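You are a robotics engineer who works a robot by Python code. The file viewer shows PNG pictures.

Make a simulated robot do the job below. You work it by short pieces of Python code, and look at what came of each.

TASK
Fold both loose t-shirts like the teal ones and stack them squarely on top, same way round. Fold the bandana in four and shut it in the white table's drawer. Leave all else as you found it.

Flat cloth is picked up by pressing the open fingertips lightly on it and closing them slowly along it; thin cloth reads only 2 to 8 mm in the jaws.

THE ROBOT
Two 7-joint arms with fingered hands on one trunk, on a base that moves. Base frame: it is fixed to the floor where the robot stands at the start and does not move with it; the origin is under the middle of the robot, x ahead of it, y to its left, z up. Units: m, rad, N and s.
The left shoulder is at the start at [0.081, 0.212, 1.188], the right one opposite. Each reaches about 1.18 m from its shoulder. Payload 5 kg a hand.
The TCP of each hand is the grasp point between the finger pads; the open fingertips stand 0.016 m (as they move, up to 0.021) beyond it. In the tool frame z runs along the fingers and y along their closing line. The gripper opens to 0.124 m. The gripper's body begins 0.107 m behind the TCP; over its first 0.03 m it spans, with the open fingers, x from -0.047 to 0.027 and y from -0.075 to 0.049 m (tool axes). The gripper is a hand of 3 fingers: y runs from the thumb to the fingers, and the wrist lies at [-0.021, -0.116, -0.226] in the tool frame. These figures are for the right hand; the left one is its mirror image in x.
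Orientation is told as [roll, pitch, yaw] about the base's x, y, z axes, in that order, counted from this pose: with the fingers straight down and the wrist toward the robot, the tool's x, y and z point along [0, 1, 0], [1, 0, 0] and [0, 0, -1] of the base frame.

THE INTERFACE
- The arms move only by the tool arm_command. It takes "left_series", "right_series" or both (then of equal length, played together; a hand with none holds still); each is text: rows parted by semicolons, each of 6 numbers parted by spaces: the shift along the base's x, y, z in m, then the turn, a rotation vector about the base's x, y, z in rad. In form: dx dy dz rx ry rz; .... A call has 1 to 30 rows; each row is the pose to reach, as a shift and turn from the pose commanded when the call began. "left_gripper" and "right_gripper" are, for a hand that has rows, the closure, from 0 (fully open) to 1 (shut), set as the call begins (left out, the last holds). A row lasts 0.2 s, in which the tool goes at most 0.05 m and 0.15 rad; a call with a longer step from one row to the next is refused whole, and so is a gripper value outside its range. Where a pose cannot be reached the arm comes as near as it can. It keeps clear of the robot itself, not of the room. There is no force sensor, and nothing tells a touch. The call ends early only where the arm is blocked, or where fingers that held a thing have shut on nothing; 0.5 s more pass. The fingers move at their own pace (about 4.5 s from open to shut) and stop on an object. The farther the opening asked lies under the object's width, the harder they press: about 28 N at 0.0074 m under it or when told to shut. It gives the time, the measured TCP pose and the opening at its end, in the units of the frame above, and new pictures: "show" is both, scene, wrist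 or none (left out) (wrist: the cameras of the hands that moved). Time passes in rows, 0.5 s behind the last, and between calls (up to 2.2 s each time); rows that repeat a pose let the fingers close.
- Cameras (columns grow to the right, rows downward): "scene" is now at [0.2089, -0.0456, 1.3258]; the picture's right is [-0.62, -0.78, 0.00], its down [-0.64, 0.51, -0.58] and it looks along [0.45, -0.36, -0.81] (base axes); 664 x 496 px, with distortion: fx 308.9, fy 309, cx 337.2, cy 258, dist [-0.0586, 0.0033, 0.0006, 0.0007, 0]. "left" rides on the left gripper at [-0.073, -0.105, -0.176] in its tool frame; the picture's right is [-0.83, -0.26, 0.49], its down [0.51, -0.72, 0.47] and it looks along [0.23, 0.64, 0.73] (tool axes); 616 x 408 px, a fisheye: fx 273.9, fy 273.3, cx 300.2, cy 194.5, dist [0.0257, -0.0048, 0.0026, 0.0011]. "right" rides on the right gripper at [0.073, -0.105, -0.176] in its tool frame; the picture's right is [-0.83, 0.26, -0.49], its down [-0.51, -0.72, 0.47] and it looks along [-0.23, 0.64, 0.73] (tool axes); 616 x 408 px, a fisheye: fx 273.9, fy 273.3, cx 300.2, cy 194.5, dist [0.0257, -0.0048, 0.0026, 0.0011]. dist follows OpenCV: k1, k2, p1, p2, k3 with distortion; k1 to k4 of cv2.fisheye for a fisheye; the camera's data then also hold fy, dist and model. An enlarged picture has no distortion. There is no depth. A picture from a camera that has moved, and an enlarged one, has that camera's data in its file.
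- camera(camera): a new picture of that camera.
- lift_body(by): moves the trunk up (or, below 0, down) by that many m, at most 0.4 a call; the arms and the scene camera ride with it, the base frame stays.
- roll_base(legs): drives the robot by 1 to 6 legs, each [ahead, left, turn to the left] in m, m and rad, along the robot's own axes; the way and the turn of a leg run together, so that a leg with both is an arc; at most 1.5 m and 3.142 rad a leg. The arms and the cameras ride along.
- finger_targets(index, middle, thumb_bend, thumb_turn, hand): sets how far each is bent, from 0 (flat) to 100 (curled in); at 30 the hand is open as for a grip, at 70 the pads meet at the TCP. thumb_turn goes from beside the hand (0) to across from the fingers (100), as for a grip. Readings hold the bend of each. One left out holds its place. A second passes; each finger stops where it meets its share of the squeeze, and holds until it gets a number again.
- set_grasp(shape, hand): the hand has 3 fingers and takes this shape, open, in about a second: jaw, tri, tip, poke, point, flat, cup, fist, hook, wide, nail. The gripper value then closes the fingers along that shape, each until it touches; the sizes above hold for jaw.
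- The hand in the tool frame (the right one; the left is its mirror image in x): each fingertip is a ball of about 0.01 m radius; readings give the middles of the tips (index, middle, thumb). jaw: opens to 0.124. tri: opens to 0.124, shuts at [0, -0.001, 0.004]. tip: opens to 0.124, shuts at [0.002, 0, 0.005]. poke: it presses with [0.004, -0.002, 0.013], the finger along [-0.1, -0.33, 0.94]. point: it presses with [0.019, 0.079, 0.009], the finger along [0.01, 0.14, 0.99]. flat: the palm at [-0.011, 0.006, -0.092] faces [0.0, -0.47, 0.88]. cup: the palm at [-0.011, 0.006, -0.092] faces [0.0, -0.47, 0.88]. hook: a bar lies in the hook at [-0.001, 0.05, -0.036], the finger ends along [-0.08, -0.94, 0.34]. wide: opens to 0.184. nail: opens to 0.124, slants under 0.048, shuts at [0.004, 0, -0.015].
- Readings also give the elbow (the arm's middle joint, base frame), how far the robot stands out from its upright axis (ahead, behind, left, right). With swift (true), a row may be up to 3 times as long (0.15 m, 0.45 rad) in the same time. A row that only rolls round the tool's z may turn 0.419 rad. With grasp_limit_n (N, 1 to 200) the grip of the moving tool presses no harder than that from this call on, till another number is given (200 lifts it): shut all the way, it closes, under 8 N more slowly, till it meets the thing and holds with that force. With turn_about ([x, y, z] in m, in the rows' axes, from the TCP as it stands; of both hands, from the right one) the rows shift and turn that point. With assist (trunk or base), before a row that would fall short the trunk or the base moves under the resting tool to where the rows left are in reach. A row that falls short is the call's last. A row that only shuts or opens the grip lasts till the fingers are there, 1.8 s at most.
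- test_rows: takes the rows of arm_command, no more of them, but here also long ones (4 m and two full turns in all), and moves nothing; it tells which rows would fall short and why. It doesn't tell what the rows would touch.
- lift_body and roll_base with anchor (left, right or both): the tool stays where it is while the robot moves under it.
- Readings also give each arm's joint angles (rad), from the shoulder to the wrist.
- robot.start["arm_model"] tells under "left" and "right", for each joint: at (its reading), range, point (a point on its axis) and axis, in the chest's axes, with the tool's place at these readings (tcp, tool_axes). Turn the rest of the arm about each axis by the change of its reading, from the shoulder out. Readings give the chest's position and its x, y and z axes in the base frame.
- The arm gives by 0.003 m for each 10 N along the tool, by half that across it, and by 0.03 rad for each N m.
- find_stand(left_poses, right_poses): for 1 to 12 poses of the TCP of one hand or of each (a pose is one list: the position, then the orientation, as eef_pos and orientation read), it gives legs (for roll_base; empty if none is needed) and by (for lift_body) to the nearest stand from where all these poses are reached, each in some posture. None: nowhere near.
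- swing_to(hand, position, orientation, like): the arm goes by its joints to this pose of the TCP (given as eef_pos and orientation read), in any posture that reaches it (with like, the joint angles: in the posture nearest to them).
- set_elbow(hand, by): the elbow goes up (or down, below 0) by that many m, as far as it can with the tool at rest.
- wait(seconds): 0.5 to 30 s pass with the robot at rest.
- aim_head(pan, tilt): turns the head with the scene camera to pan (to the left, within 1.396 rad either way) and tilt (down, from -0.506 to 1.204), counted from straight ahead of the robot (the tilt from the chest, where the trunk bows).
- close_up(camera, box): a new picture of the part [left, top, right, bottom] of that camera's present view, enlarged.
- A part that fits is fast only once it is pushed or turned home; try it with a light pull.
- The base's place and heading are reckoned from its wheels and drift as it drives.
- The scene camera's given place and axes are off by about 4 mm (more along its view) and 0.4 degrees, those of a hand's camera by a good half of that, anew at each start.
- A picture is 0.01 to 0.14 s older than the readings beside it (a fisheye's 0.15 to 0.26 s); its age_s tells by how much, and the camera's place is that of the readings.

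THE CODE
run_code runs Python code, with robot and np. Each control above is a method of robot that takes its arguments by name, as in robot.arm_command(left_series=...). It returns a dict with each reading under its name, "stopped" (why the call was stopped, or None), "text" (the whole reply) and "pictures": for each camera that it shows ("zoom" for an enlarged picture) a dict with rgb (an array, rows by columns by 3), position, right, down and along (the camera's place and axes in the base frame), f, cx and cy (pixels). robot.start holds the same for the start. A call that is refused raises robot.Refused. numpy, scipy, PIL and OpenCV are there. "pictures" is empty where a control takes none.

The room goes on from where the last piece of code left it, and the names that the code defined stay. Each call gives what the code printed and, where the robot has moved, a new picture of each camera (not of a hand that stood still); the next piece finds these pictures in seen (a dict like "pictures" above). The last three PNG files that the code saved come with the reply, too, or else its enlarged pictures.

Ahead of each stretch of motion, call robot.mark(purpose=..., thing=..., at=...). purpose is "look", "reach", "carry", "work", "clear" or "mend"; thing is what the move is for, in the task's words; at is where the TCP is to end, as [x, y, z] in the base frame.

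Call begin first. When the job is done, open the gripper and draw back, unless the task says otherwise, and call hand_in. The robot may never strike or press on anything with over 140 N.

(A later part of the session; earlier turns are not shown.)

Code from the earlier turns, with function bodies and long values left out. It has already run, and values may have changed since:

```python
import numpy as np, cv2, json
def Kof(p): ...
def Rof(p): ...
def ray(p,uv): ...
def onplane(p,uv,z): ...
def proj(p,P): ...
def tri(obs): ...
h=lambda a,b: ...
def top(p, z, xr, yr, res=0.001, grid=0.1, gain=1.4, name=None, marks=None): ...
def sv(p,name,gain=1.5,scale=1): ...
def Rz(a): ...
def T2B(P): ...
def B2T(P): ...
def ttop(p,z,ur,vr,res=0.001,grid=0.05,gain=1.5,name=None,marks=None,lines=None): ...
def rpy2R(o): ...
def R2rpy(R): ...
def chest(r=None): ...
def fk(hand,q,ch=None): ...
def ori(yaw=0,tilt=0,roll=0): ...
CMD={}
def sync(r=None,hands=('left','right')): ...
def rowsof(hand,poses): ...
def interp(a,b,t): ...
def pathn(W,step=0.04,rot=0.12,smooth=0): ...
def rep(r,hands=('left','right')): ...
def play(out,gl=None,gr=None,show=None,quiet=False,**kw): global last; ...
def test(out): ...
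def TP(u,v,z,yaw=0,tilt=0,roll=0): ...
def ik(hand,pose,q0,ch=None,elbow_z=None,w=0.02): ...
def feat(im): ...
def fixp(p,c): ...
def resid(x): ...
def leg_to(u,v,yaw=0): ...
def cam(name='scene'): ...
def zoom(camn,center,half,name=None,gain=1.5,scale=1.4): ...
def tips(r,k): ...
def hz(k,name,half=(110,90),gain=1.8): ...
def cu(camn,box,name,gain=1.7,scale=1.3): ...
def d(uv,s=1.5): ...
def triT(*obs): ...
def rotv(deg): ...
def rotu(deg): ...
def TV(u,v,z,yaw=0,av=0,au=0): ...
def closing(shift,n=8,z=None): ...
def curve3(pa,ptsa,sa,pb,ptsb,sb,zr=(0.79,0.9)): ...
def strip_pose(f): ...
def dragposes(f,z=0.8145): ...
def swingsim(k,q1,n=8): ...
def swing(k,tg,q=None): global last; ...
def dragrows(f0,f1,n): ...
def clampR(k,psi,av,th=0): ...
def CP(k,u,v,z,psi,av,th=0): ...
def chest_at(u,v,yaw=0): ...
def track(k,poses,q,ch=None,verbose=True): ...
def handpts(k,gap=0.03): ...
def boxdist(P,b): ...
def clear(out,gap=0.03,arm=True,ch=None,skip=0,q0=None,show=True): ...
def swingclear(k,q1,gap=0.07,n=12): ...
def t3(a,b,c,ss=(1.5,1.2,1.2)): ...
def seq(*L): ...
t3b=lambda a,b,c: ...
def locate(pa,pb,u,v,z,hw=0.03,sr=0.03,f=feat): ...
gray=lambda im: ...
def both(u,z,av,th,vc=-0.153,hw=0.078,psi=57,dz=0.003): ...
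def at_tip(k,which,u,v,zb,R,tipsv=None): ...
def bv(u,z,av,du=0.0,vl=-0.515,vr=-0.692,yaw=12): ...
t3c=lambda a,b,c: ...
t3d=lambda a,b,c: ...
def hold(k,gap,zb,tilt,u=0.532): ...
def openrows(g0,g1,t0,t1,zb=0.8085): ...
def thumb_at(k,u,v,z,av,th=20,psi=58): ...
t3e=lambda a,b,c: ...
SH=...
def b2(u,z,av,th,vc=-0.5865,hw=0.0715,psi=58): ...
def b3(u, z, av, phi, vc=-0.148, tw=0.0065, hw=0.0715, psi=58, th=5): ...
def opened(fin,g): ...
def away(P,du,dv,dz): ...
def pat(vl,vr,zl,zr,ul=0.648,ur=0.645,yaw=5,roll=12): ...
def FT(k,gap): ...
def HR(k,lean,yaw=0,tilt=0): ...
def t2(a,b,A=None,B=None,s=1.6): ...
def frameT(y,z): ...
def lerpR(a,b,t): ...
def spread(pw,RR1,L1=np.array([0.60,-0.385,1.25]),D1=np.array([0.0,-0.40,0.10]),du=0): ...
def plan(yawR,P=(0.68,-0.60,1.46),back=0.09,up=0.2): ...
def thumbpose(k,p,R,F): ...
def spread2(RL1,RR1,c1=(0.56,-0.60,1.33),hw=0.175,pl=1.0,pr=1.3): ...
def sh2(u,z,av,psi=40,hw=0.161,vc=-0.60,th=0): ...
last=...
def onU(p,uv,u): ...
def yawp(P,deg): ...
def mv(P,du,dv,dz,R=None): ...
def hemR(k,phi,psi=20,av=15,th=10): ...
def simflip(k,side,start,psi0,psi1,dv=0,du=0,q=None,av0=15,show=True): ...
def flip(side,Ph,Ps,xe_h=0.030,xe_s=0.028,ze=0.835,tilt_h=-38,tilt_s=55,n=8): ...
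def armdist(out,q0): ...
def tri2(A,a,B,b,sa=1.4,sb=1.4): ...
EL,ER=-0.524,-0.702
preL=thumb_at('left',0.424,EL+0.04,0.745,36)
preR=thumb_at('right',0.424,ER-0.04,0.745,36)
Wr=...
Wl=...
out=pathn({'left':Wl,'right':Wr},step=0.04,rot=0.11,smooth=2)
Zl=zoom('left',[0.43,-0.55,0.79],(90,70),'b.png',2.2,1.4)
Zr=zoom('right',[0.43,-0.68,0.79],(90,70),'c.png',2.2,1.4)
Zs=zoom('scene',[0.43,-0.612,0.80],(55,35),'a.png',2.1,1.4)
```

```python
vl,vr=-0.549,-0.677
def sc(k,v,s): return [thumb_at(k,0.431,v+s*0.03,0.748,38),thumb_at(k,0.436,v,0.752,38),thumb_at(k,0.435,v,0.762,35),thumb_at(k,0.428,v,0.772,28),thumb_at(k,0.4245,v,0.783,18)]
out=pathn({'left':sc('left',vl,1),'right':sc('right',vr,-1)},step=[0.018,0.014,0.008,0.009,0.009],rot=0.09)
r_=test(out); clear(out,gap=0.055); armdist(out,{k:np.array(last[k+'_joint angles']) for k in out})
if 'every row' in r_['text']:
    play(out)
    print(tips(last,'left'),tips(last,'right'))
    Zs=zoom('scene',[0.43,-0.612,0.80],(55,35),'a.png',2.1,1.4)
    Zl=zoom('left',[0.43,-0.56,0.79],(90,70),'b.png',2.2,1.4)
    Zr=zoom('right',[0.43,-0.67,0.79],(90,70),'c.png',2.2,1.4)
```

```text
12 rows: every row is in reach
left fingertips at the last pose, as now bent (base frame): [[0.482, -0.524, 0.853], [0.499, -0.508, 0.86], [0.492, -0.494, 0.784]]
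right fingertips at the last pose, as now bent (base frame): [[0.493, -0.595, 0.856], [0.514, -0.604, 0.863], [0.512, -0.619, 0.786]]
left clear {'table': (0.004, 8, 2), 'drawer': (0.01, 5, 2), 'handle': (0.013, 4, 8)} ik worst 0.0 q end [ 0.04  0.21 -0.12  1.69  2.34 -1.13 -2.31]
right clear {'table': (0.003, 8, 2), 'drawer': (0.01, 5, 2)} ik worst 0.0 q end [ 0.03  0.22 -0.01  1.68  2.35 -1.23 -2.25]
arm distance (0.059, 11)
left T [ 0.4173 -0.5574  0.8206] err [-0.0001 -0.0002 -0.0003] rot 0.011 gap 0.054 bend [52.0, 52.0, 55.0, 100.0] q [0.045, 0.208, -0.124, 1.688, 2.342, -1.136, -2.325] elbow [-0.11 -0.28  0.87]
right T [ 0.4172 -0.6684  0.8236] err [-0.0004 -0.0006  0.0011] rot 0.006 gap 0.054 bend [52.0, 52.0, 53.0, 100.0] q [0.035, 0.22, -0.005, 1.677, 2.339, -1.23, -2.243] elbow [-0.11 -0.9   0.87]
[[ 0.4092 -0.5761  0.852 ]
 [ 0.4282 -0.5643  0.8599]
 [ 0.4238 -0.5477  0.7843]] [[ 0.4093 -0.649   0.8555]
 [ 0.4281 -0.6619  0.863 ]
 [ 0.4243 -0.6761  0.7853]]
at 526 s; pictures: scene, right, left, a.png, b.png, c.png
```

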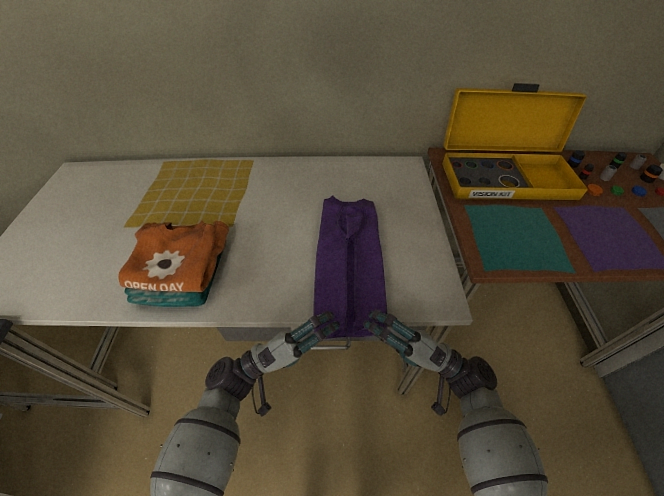

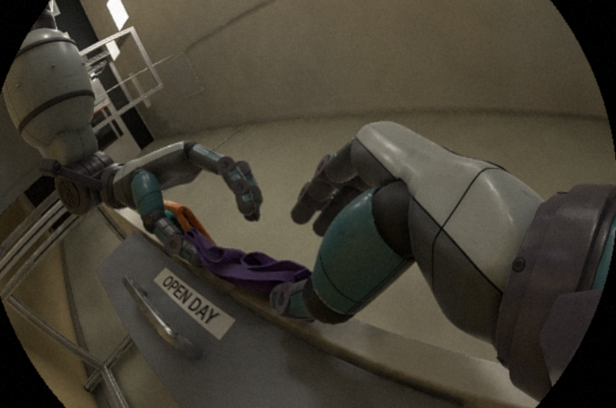

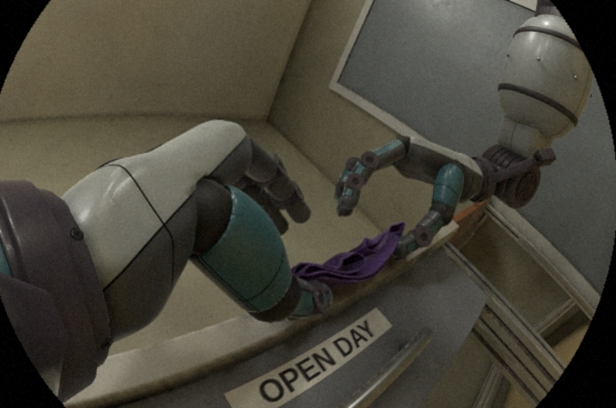

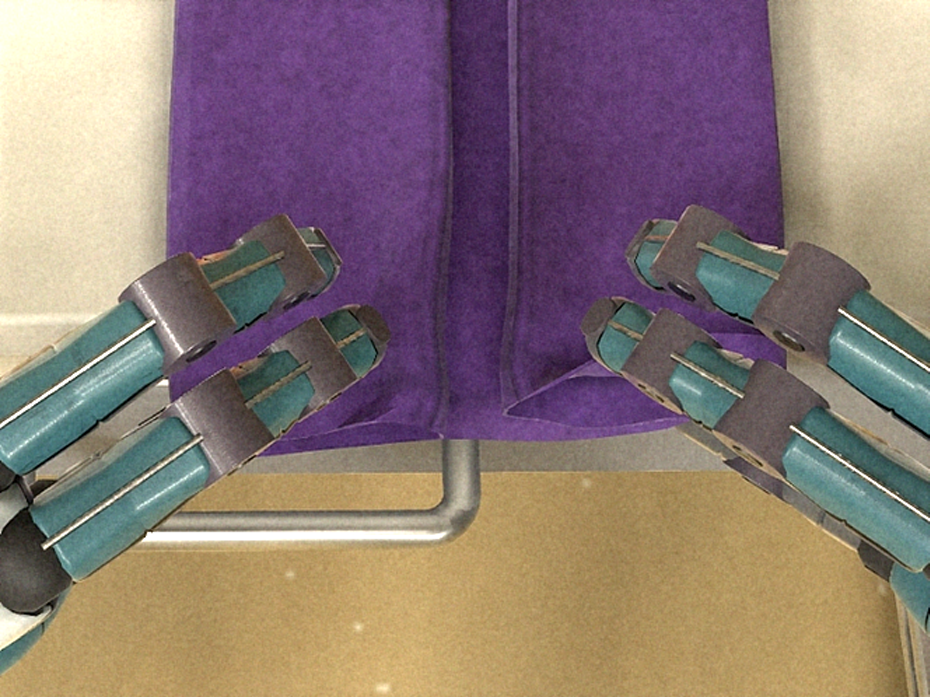

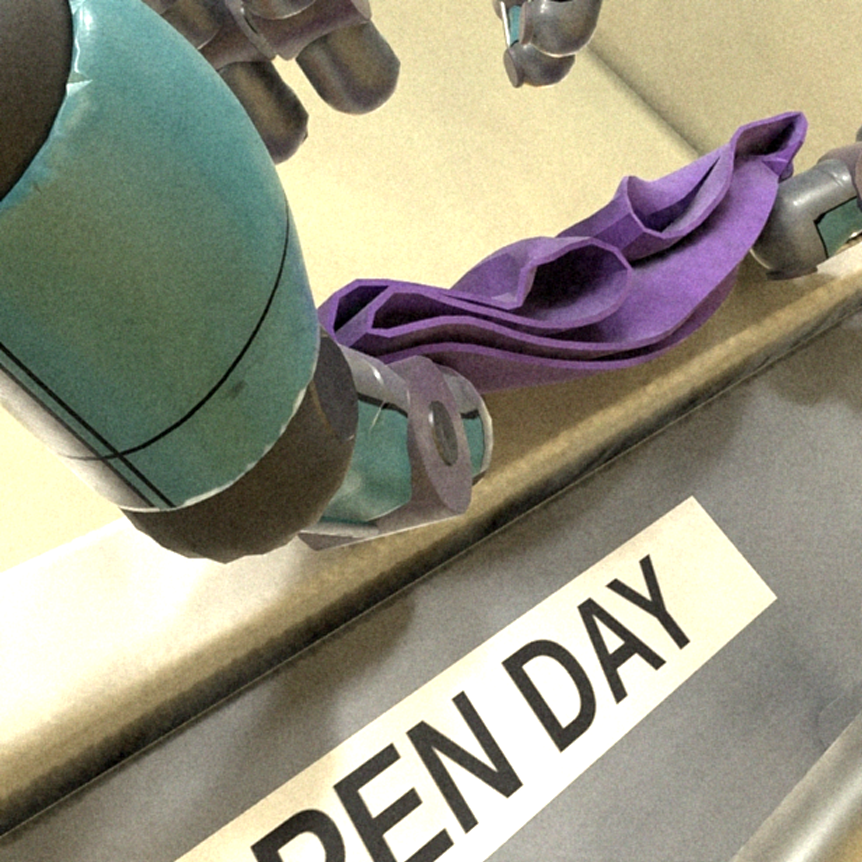

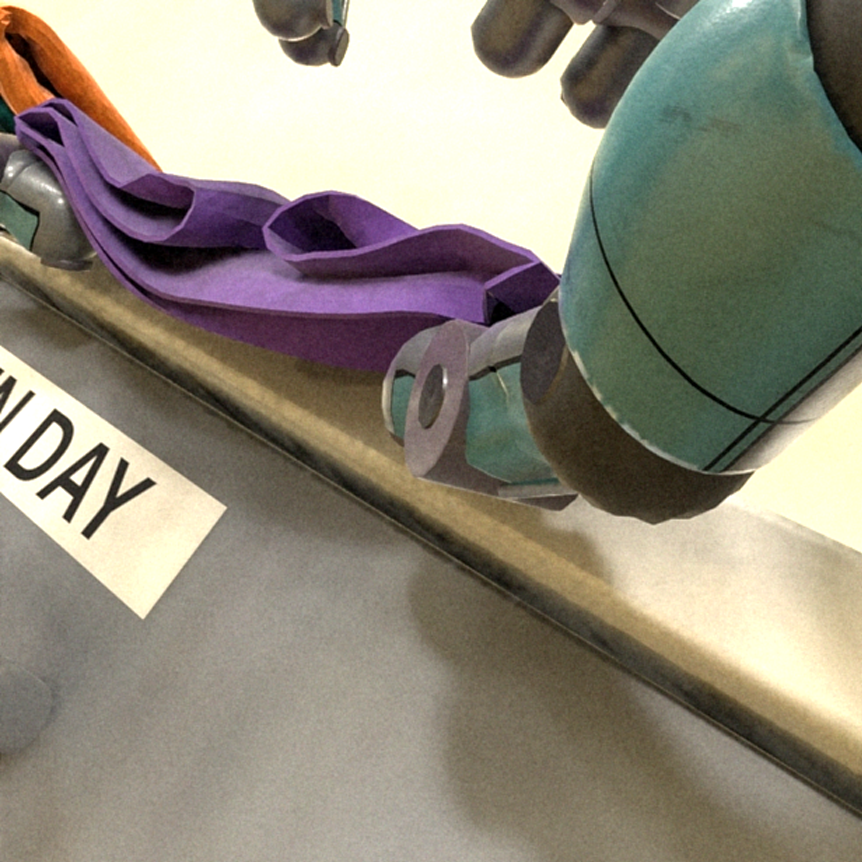

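```python
PL_=at_tip('left','t',0.4245,vl,0.782,clampR('left',58,12,18),SH['left']); PR_=at_tip('right','t',0.4245,vr,0.782,clampR('right',58,12,18),SH['right'])
def closeto(T,n=13,m=9): return {k:[(lambda x:(x[0]+np.array([0,0,0.00003*i]),x[1]))(interp(CMD[k],T[k],min(1,(i+1)/m))) for i in range(n)] for k in T}
out=closeto({'left':PL_,'right':PR_})
robot.mark(purpose='work',thing='purple t-shirt: clamp both hem corners',at=[float(x) for x in PR_[0]])
play(out,gl=1.0,gr=1.0)
print(tips(last,'left'),tips(last,'right'))
Zl=zoom('left',[0.43,-0.56,0.80],(90,70),'b.png',2.2,1.4)
Zr=zoom('right',[0.43,-0.67,0.80],(90,70),'c.png',2.2,1.4)
hw_=(B2T(PL_[0])[1]-B2T(PR_[0])[1])/2; vc_=(B2T(PL_[0])[1]+B2T(PR_[0])[1])/2; print(hw_,vc_,B2T(PL_[0]))
hb=lambda u,z,av,th: both(u,z,av,th,vc=vc_,hw=hw_,psi=58,dz=0.0)
W1=seq(hb(0.428,0.825,-2,16),hb(0.452,0.862,-30,12),hb(0.495,0.912,-58,8),hb(0.535,0.952,-74,5))
out=pathn(W1,step=[0.01,0.015,0.02,0.022],rot=0.11,smooth=1)
test(out); q=clear(out,gap=0.0)
print(last['robot x, y, heading'],B2T([*last['robot x, y, heading'][:2],0]))
```

```text
left T [ 0.422  -0.5489  0.8047] err [ 0.0001 -0.0002  0.0009] rot 0.007 gap 0.0 bend [68.0, 71.0, 70.0, 100.0] q [0.054, 0.213, -0.12, 1.648, 2.361, -1.129, -2.26] elbow [-0.1  -0.27  0.86]
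right T [ 0.4217 -0.6776  0.8055] err [-0.0002 -0.0003  0.0017] rot 0.005 gap 0.0 bend [70.0, 70.0, 70.0, 100.0] q [0.044, 0.23, -0.01, 1.628, 2.368, -1.22, -2.197] elbow [-0.11 -0.9   0.87]
[[ 0.4155 -0.5612  0.8064]
 [ 0.4373 -0.5471  0.8111]
 [ 0.4249 -0.5504  0.7895]] [[ 0.4163 -0.6671  0.8069]
 [ 0.4363 -0.6788  0.8121]
 [ 0.4239 -0.6775  0.7901]]
0.06434349266056882 -0.613 [ 0.4219 -0.5487  0.8034]
16 rows: every row is in reach
left fingertips at the last pose, as now bent (base frame): [[0.607, -0.488, 0.958], [0.61, -0.475, 0.939], [0.59, -0.483, 0.947]]
right fingertips at the last pose, as now bent (base frame): [[0.622, -0.594, 0.96], [0.631, -0.604, 0.941], [0.606, -0.604, 0.949]]
left clear {'table': (0.005, 0, 2), 'drawer': (0.027, 0, 2)} ik worst 0.0 q end [ 1.16  1.04 -1.43  2.08  2.83  0.23 -0.74]
right clear {'table': (0.005, 0, 2), 'drawer': (0.027, 0, 2)} ik worst 0.0 q end [ 1.08  1.14 -1.33  2.06  2.74  0.11 -0.65]
[0.0176, -0.5985, 0.151] [-0.0616 -0.5819  0.    ]
at 530 s; pictures: scene, right, left, b.png, c.png
```

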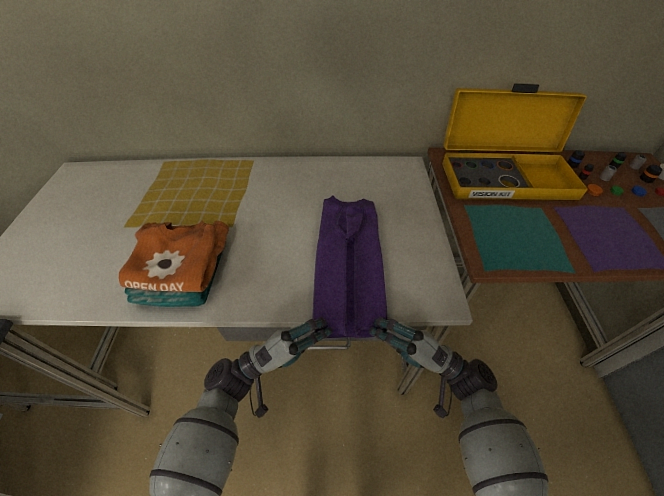

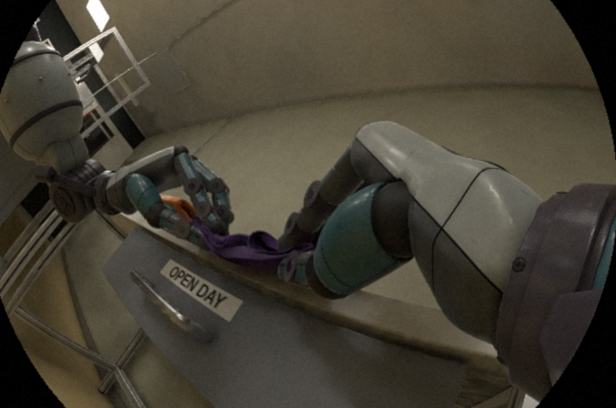

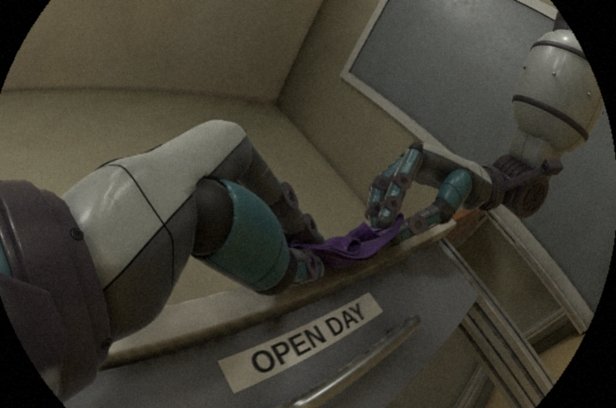

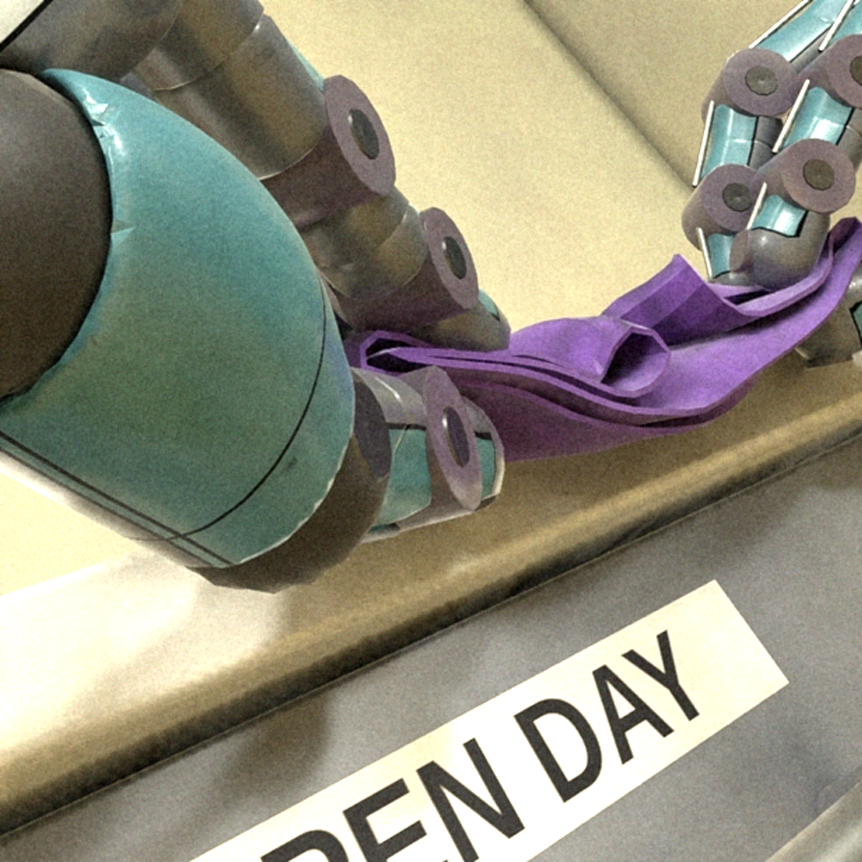

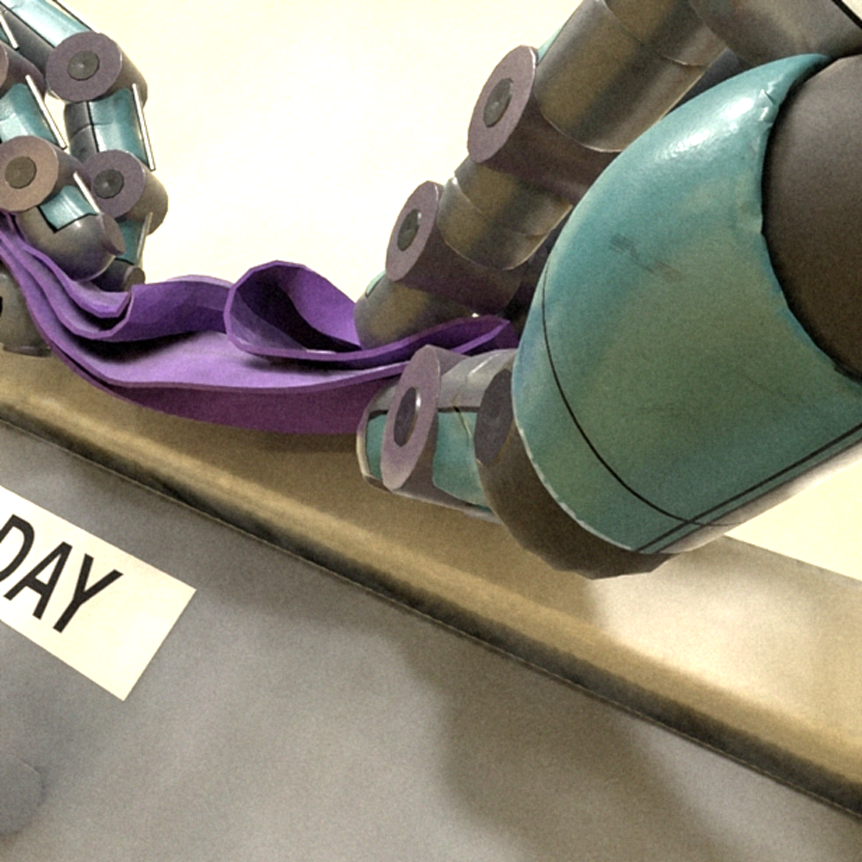

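```python
A=[(0.428,0.825,-2,16),(0.452,0.862,-30,12),(0.495,0.912,-58,8),(0.535,0.952,-74,5)]
Bq=[(0.62,0.985,-92,5),(0.70,0.975,-112,5),(0.76,0.932,-127,5),(0.805,0.888,-136,5),(0.832,0.856,-141,5)]
for shift in (0,0.085):
    W=seq(*[hb(*a) for a in A],*[hb(b[0]-shift,*b[1:]) for b in Bq])
    out=pathn(W,step=0.03,rot=0.13,smooth=1); print('shift',shift); test(out); clear(out,gap=0.0)
    for k in out:
        q_=np.array(last[k+'_joint angles']); L=[]
        for P_ in out[k]:
            q_=ik(k,P_,q_,None,w=0.03)[0]; L.append(q_.round(2))
        print(k); print(np.array(L)[::3])
```

```text
shift 0
27 rows: left hand would fall short: row 27 (row 27: the arm is stretched; short by 0.011 m and 0.017 rad; the last pose is in reach with the trunk moved by -0.15 m; with assist the robot looks for a place from which the rows are in reach)
right hand would fall short: row 27 (row 27: the arm is stretched; short by 0.012 m and 0.017 rad; the last pose is in reach with the trunk moved by -0.15 m; with assist the robot looks for a place from which the rows are in reach)
left fingertips at the last pose, as now bent (base frame): [[0.904, -0.443, 0.856], [0.888, -0.433, 0.843], [0.887, -0.439, 0.866]]
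right fingertips at the last pose, as now bent (base frame): [[0.92, -0.55, 0.858], [0.907, -0.563, 0.844], [0.905, -0.559, 0.869]]
left clear {'table': (0.005, 0, 2), 'drawer': (0.029, 0, 2)} ik worst 0.0096 q end [ 1.55  0.1  -2.01  0.16  2.83 -1.26  0.46]
right clear {'table': (0.005, 0, 2), 'drawer': (0.029, 0, 2)} ik worst 0.012 q end [ 1.55  0.17 -1.99  0.16  2.83 -1.31  0.42]
left
[[ 0.04  0.24 -0.14  1.7   2.36 -1.03 -2.13]
 [ 0.04  0.36 -0.22  1.85  2.32 -0.7  -1.74]
 [ 0.16  0.61 -0.43  1.98  2.32 -0.31 -1.3 ]
 [ 0.59  0.94 -0.91  2.06  2.58  0.08 -0.98]
 [ 1.41  1.02 -1.67  2.04  2.83  0.23 -0.57]
 [ 1.88  0.88 -2.1   1.89  2.83  0.09 -0.11]
 [ 1.98  0.68 -2.21  1.56  2.83 -0.28  0.29]
 [ 1.85  0.52 -2.14  1.16  2.83 -0.65  0.45]
 [ 1.7   0.34 -2.06  0.72  2.83 -0.96  0.49]]
right
[[ 0.03  0.26 -0.02  1.68  2.36 -1.12 -2.08]
 [ 0.01  0.37 -0.09  1.84  2.32 -0.81 -1.69]
 [ 0.07  0.61 -0.25  1.96  2.28 -0.46 -1.24]
 [ 0.43  0.98 -0.7   2.04  2.39 -0.06 -0.78]
 [ 1.32  1.13 -1.56  2.03  2.83  0.1  -0.59]
 [ 1.85  0.99 -2.06  1.87  2.83 -0.02 -0.17]
 [ 1.97  0.78 -2.2   1.54  2.83 -0.37  0.23]
 [ 1.84  0.6  -2.13  1.15  2.83 -0.71  0.4 ]
 [ 1.69  0.4  -2.05  0.69  2.83 -1.03  0.44]]
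shift 0.085
26 rows: every row is in reach
left fingertips at the last pose, as now bent (base frame): [[0.82, -0.456, 0.856], [0.804, -0.446, 0.843], [0.803, -0.451, 0.866]]
right fingertips at the last pose, as now bent (base frame): [[0.836, -0.562, 0.858], [0.823, -0.575, 0.844], [0.82, -0.572, 0.869]]
left clear {'table': (0.005, 0, 2), 'drawer': (0.029, 0, 2)} ik worst 0.0001 q end [ 1.7   0.42 -2.11  0.92  2.83 -0.88  0.55]
right clear {'table': (0.005, 0, 2), 'drawer': (0.029, 0, 2)} ik worst 0.0001 q end [ 1.69  0.49 -2.1   0.9   2.83 -0.95  0.5 ]
left
[[ 0.04  0.24 -0.14  1.7   2.36 -1.03 -2.13]
 [ 0.04  0.36 -0.22  1.85  2.32 -0.7  -1.74]
 [ 0.16  0.61 -0.43  1.98  2.32 -0.31 -1.3 ]
 [ 0.59  0.94 -0.91  2.06  2.58  0.08 -0.98]
 [ 1.45  1.04 -1.72  2.09  2.83  0.26 -0.54]
 [ 2.01  0.89 -2.27  2.01  2.83  0.13  0.01]
 [ 2.03  0.72 -2.3   1.7   2.83 -0.23  0.35]
 [ 1.89  0.6  -2.22  1.38  2.83 -0.54  0.49]
 [ 1.75  0.47 -2.13  1.05  2.83 -0.79  0.54]]
right
[[ 0.03  0.26 -0.02  1.68  2.36 -1.12 -2.08]
 [ 0.01  0.37 -0.09  1.84  2.32 -0.81 -1.69]
 [ 0.07  0.61 -0.25  1.96  2.28 -0.46 -1.24]
 [ 0.43  0.98 -0.7   2.04  2.39 -0.06 -0.78]
 [ 1.36  1.16 -1.62  2.08  2.83  0.13 -0.57]
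 [ 2.    1.02 -2.26  2.    2.83  0.01 -0.06]
 [ 2.03  0.82 -2.3   1.69  2.83 -0.32  0.28]
 [ 1.89  0.68 -2.21  1.37  2.83 -0.61  0.43]
 [ 1.75  0.55 -2.13  1.03  2.83 -0.86  0.49]]
at 530 s; pictures: scene
```

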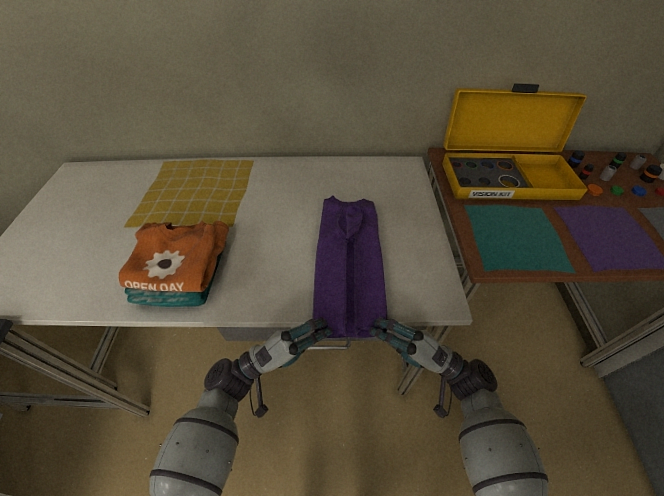

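```python
A=[(0.428,0.825,-2,16),(0.452,0.862,-30,12),(0.497,0.916,-58,8),(0.56,0.98,-84,5)]
W1=seq(*[hb(*a) for a in A])
out=pathn(W1,step=[0.01,0.015,0.02,0.022],rot=0.10,smooth=1)
r_=test(out)
if 'every row' in r_['text']:
    robot.mark(purpose='work',thing='purple t-shirt: fold the hem over onto the collar end',at=[float(x) for x in hb(0.832,0.856,-141,5)['right'][0]])
    r_=play(out)
    if not r_.get('stopped'):
        last=robot.roll_base(legs=[leg_to(0.025,-0.582)]); sync(); rep(last)
    Zs=zoom('scene',[0.68,-0.61,0.85],(110,100),'a.png',2.0,1.4)
```

```text
18 rows: every row is in reach
left fingertips at the last pose, as now bent (base frame): [[0.633, -0.484, 0.986], [0.633, -0.472, 0.966], [0.614, -0.48, 0.977]]
right fingertips at the last pose, as now bent (base frame): [[0.647, -0.591, 0.987], [0.653, -0.601, 0.968], [0.631, -0.6, 0.979]]
left T [ 0.5596 -0.5493  0.9798] err [-0.0003 -0.0007 -0.0002] rot 0.006 gap 0.0 bend [69.0, 71.0, 70.0, 100.0] q [1.662, 1.004, -1.902, 2.058, 2.882, 0.23, -0.426] elbow [0.25 0.01 1.25]
right T [ 0.5597 -0.6763  0.9816] err [-0.0005  0.0009  0.0016] rot 0.003 gap 0.0 bend [70.0, 70.0, 69.0, 100.0] q [1.62, 1.122, -1.848, 2.042, 2.873, 0.101, -0.452] elbow [ 0.21 -1.21  1.26]
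left T [ 0.6445 -0.5492  0.9808] err [0. 0. 0.] rot 0.000 gap 0.0 bend [69.0, 71.0, 70.0, 100.0] q [1.662, 1.004, -1.902, 2.054, 2.882, 0.225, -0.426] elbow [0.34 0.01 1.26]
right T [ 0.6435 -0.677   0.9828] err [0. 0. 0.] rot 0.000 gap 0.0 bend [70.0, 70.0, 69.0, 100.0] q [1.62, 1.122, -1.848, 2.042, 2.873, 0.101, -0.452] elbow [ 0.29 -1.21  1.26]
at 538 s; pictures: scene, right, left, a.png
```

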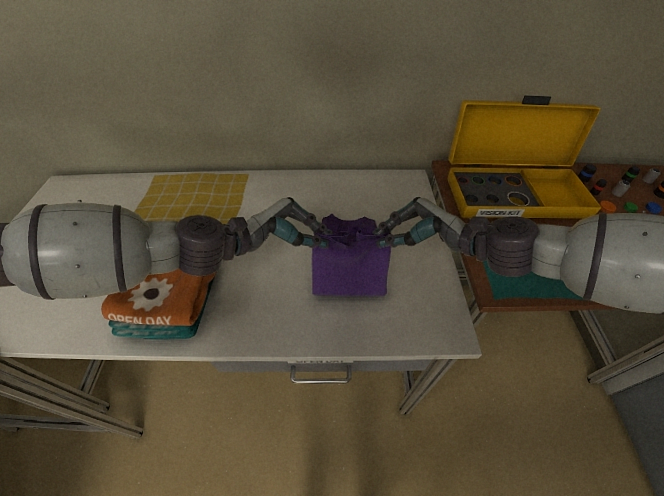

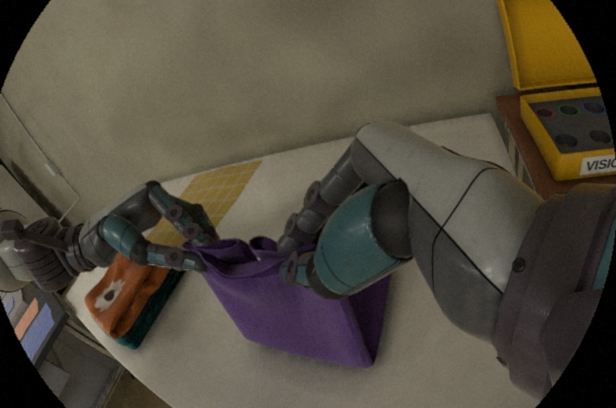

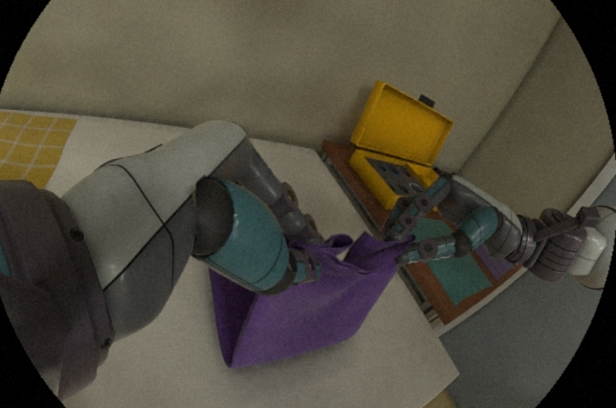

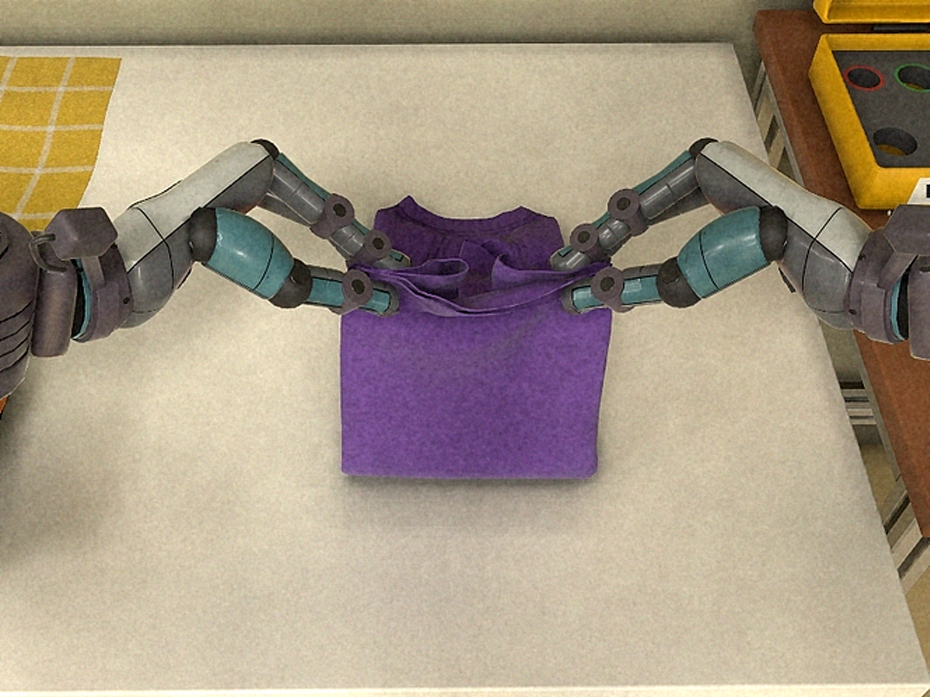

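```python
for n_,uv,z_ in [('L sh',(377,211),0.808),('L neck',(409,195),0.808),('R neck',(521,207),0.808),('R sh',(555,217),0.808),('fold L',(344,473),0.815),('fold R',(594,474),0.815)]:
    print(n_,B2T(onplane(Zs,d(uv,1.4),z_)).round(3))
Bq=[(0.70,0.972,-108,5),(0.76,0.930,-126,5),(0.80,0.892,-135,5)]
out=pathn(seq(*[hb(*b) for b in Bq]),step=0.018,rot=0.09,smooth=1)
r_=test(out); clear(out,gap=0.0)
if 'every row' in r_['text']:
    play(out)
    Zs=zoom('scene',[0.75,-0.61,0.83],(80,70),'a.png',2.0,1.4)
    Zl=zoom('left',[0.78,-0.56,0.83],(130,110),'b.png',2.0,1.4)
    Zr=zoom('right',[0.78,-0.67,0.83],(130,110),'c.png',2.0,1.4)
```

```text
L sh [[ 0.874 -0.536  0.808]]
L neck [[ 0.894 -0.564  0.808]]
R neck [[ 0.879 -0.665  0.808]]
R sh [[ 0.867 -0.695  0.808]]
fold L [[ 0.595 -0.522  0.815]]
fold R [[ 0.595 -0.704  0.815]]
14 rows: every row is in reach
left fingertips at the last pose, as now bent (base frame): [[0.873, -0.447, 0.893], [0.858, -0.437, 0.879], [0.854, -0.442, 0.899]]
right fingertips at the last pose, as now bent (base frame): [[0.889, -0.555, 0.893], [0.879, -0.567, 0.877], [0.872, -0.564, 0.9]]
left clear {} ik worst 0.0 q end [ 1.81  0.53 -2.17  1.2   2.83 -0.68  0.52]
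right clear {} ik worst 0.0 q end [ 1.81  0.61 -2.16  1.18  2.83 -0.75  0.47]
left T [ 0.8015 -0.549   0.8909] err [ 0.0015 -0.0001 -0.0011] rot 0.006 gap 0.0 bend [70.0, 71.0, 70.0, 100.0] q [1.662, 0.599, -1.866, 1.208, 2.463, -0.745, 0.731] elbow [ 0.47 -0.13  1.23]
right T [ 0.8018 -0.678   0.8898] err [ 0.0019 -0.0004 -0.0022] rot 0.003 gap 0.0 bend [71.0, 70.0, 69.0, 100.0] q [1.632, 0.67, -1.819, 1.18, 2.461, -0.826, 0.663] elbow [ 0.45 -1.06  1.22]
at 541 s; pictures: scene, right, left, a.png, b.png, c.png
```

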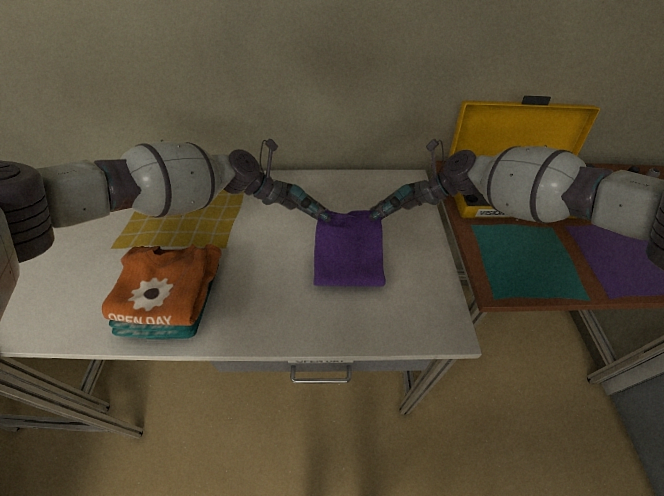

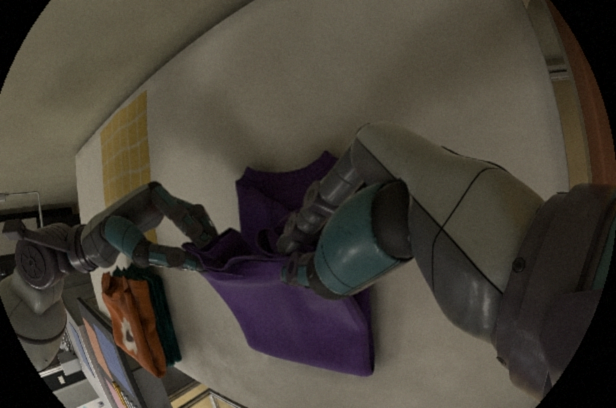

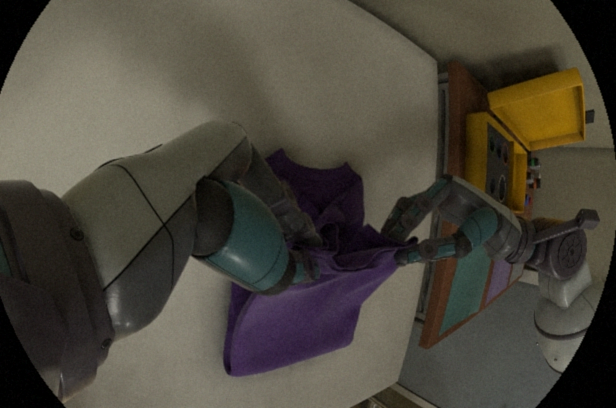

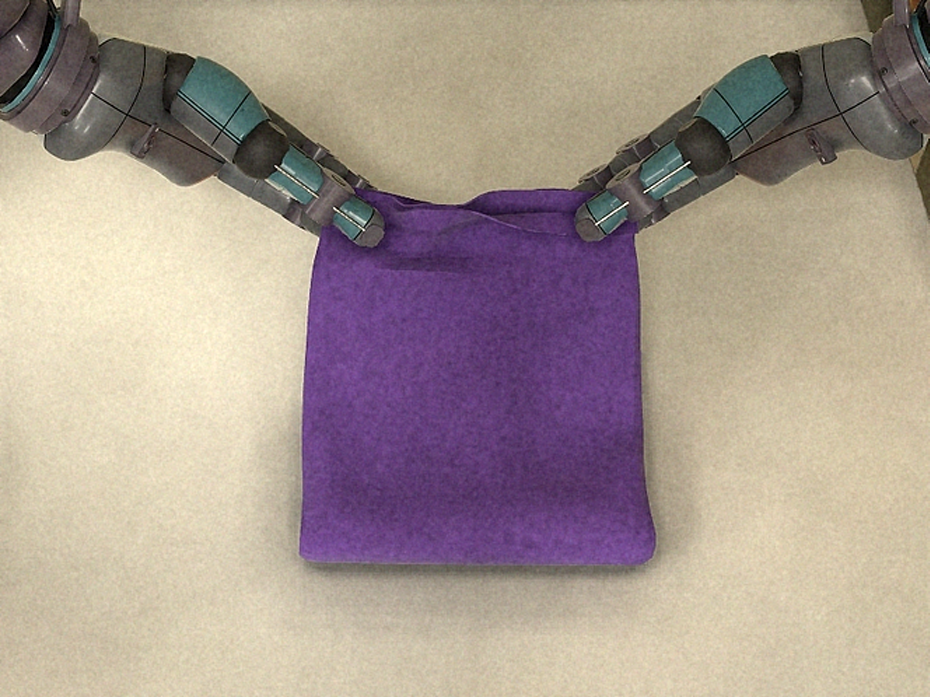

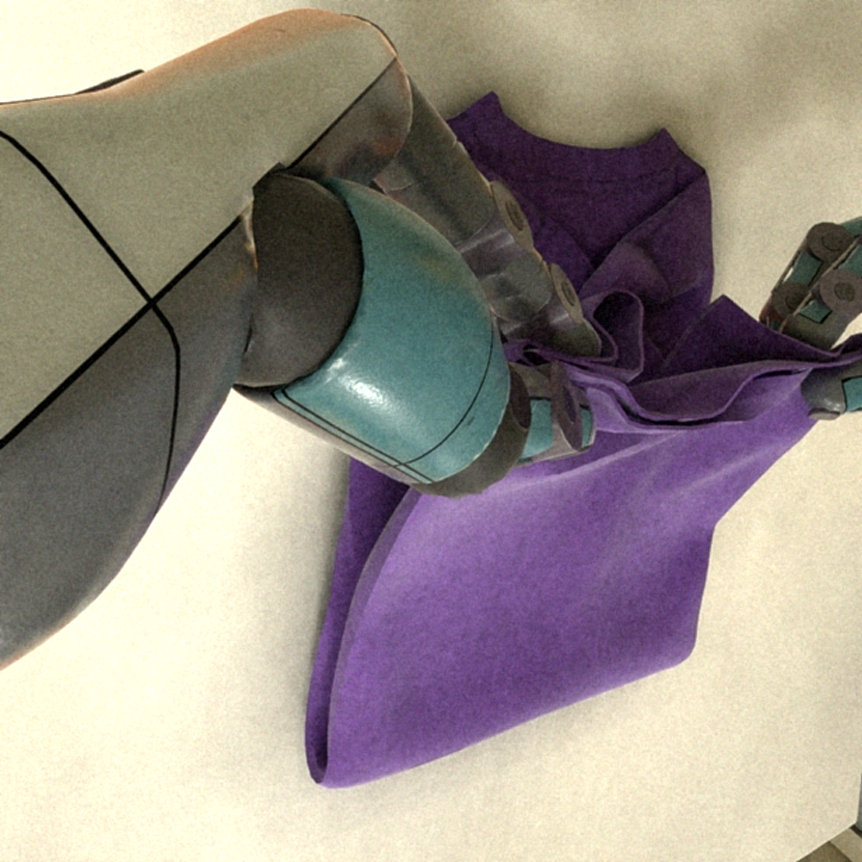

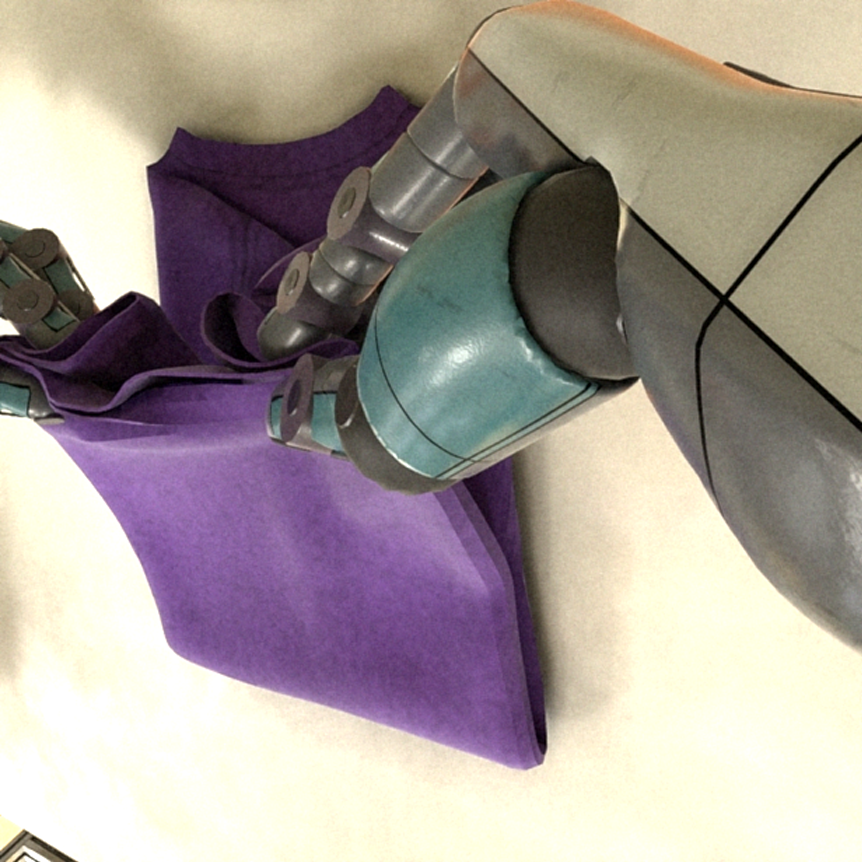

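```python
for n_,uv,z_ in [('fold L',(301,555),0.813),('fold R',(652,557),0.813)]:
    print(n_,B2T(onplane(Zs,d(uv,1.4),z_)).round(3))
print(tri2(Zl,(325,785),Zr,(172,652)),tri2(Zl,(692,655),Zr,(535,768)))
Bq=[(0.826,0.862,-141,5),(0.840,0.840,-146,5)]
out=pathn(seq(*[hb(*b) for b in Bq]),step=[0.013,0.009],rot=0.09)
r_=test(out); clear(out,gap=0.0)
fin={k:out[k][-1] for k in out}
op=opened(fin,0.03); clear({k:[op[k]] for k in op},gap=0.03)
if 'every row' in r_['text']:
    play(out); print(tips(last,'left'),tips(last,'right'))
    Zs=zoom('scene',[0.75,-0.61,0.83],(80,70),'a.png',2.0,1.4)
    Zl=zoom('left',[0.80,-0.56,0.82],(150,120),'b.png',2.0,1.4)
    Zr=zoom('right',[0.80,-0.67,0.82],(150,120),'c.png',2.0,1.4)
```

```text
fold L [[ 0.625 -0.523  0.813]]
fold R [[ 0.625 -0.705  0.813]]
(array([ 0.6314, -0.5246,  0.8243]), array([0.0005, 0.0005])) (array([ 0.6356, -0.7052,  0.8252]), array([0.001, 0.001]))
7 rows: every row is in reach
left fingertips at the last pose, as now bent (base frame): [[0.912, -0.44, 0.839], [0.895, -0.431, 0.829], [0.894, -0.436, 0.849]]
right fingertips at the last pose, as now bent (base frame): [[0.929, -0.549, 0.84], [0.916, -0.562, 0.826], [0.913, -0.558, 0.851]]
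left clear {'table': (-0.007, 6, 6), 'drawer': (0.015, 6, 6)} ik worst 0.0 q end [ 1.56  0.39 -1.83  0.76  2.57 -1.05  0.68]
right clear {'table': (-0.007, 6, 6), 'drawer': (0.015, 6, 6), 'case': (0.04, 6, 13)} ik worst 0.0 q end [ 1.55  0.45 -1.8   0.73  2.55 -1.12  0.62]
left clear {'table': (0.006, 0, 6), 'drawer': (0.028, 0, 6)} ik worst 0.0 q end [ 1.59  0.43 -1.84  0.84  2.55 -1.02  0.71]
right clear {'table': (0.006, 0, 6), 'drawer': (0.028, 0, 6), 'case': (0.048, 0, 13)} ik worst 0.0 q end [ 1.57  0.49 -1.8   0.82  2.54 -1.09  0.66]
left T [ 0.8405 -0.5494  0.8424] err [ 0.0006 -0.0007  0.0024] rot 0.014 gap 0.0 bend [70.0, 71.0, 70.0, 100.0] q [1.525, 0.396, -1.717, 0.763, 2.443, -1.066, 0.717] elbow [ 0.49 -0.22  1.17]
right T [ 0.8417 -0.678   0.8408] err [ 0.0017 -0.0004  0.0008] rot 0.011 gap 0.0 bend [71.0, 71.0, 69.0, 100.0] q [1.504, 0.447, -1.665, 0.714, 2.421, -1.148, 0.658] elbow [ 0.48 -0.97  1.16]
[[ 0.8455 -0.559   0.8423]
 [ 0.8313 -0.5473  0.8314]
 [ 0.8293 -0.5521  0.852 ]] [[ 0.8483 -0.669   0.8424]
 [ 0.8316 -0.6802  0.8286]
 [ 0.8299 -0.6757  0.8535]]
at 544 s; pictures: scene, right, left, a.png, b.png, c.png
```

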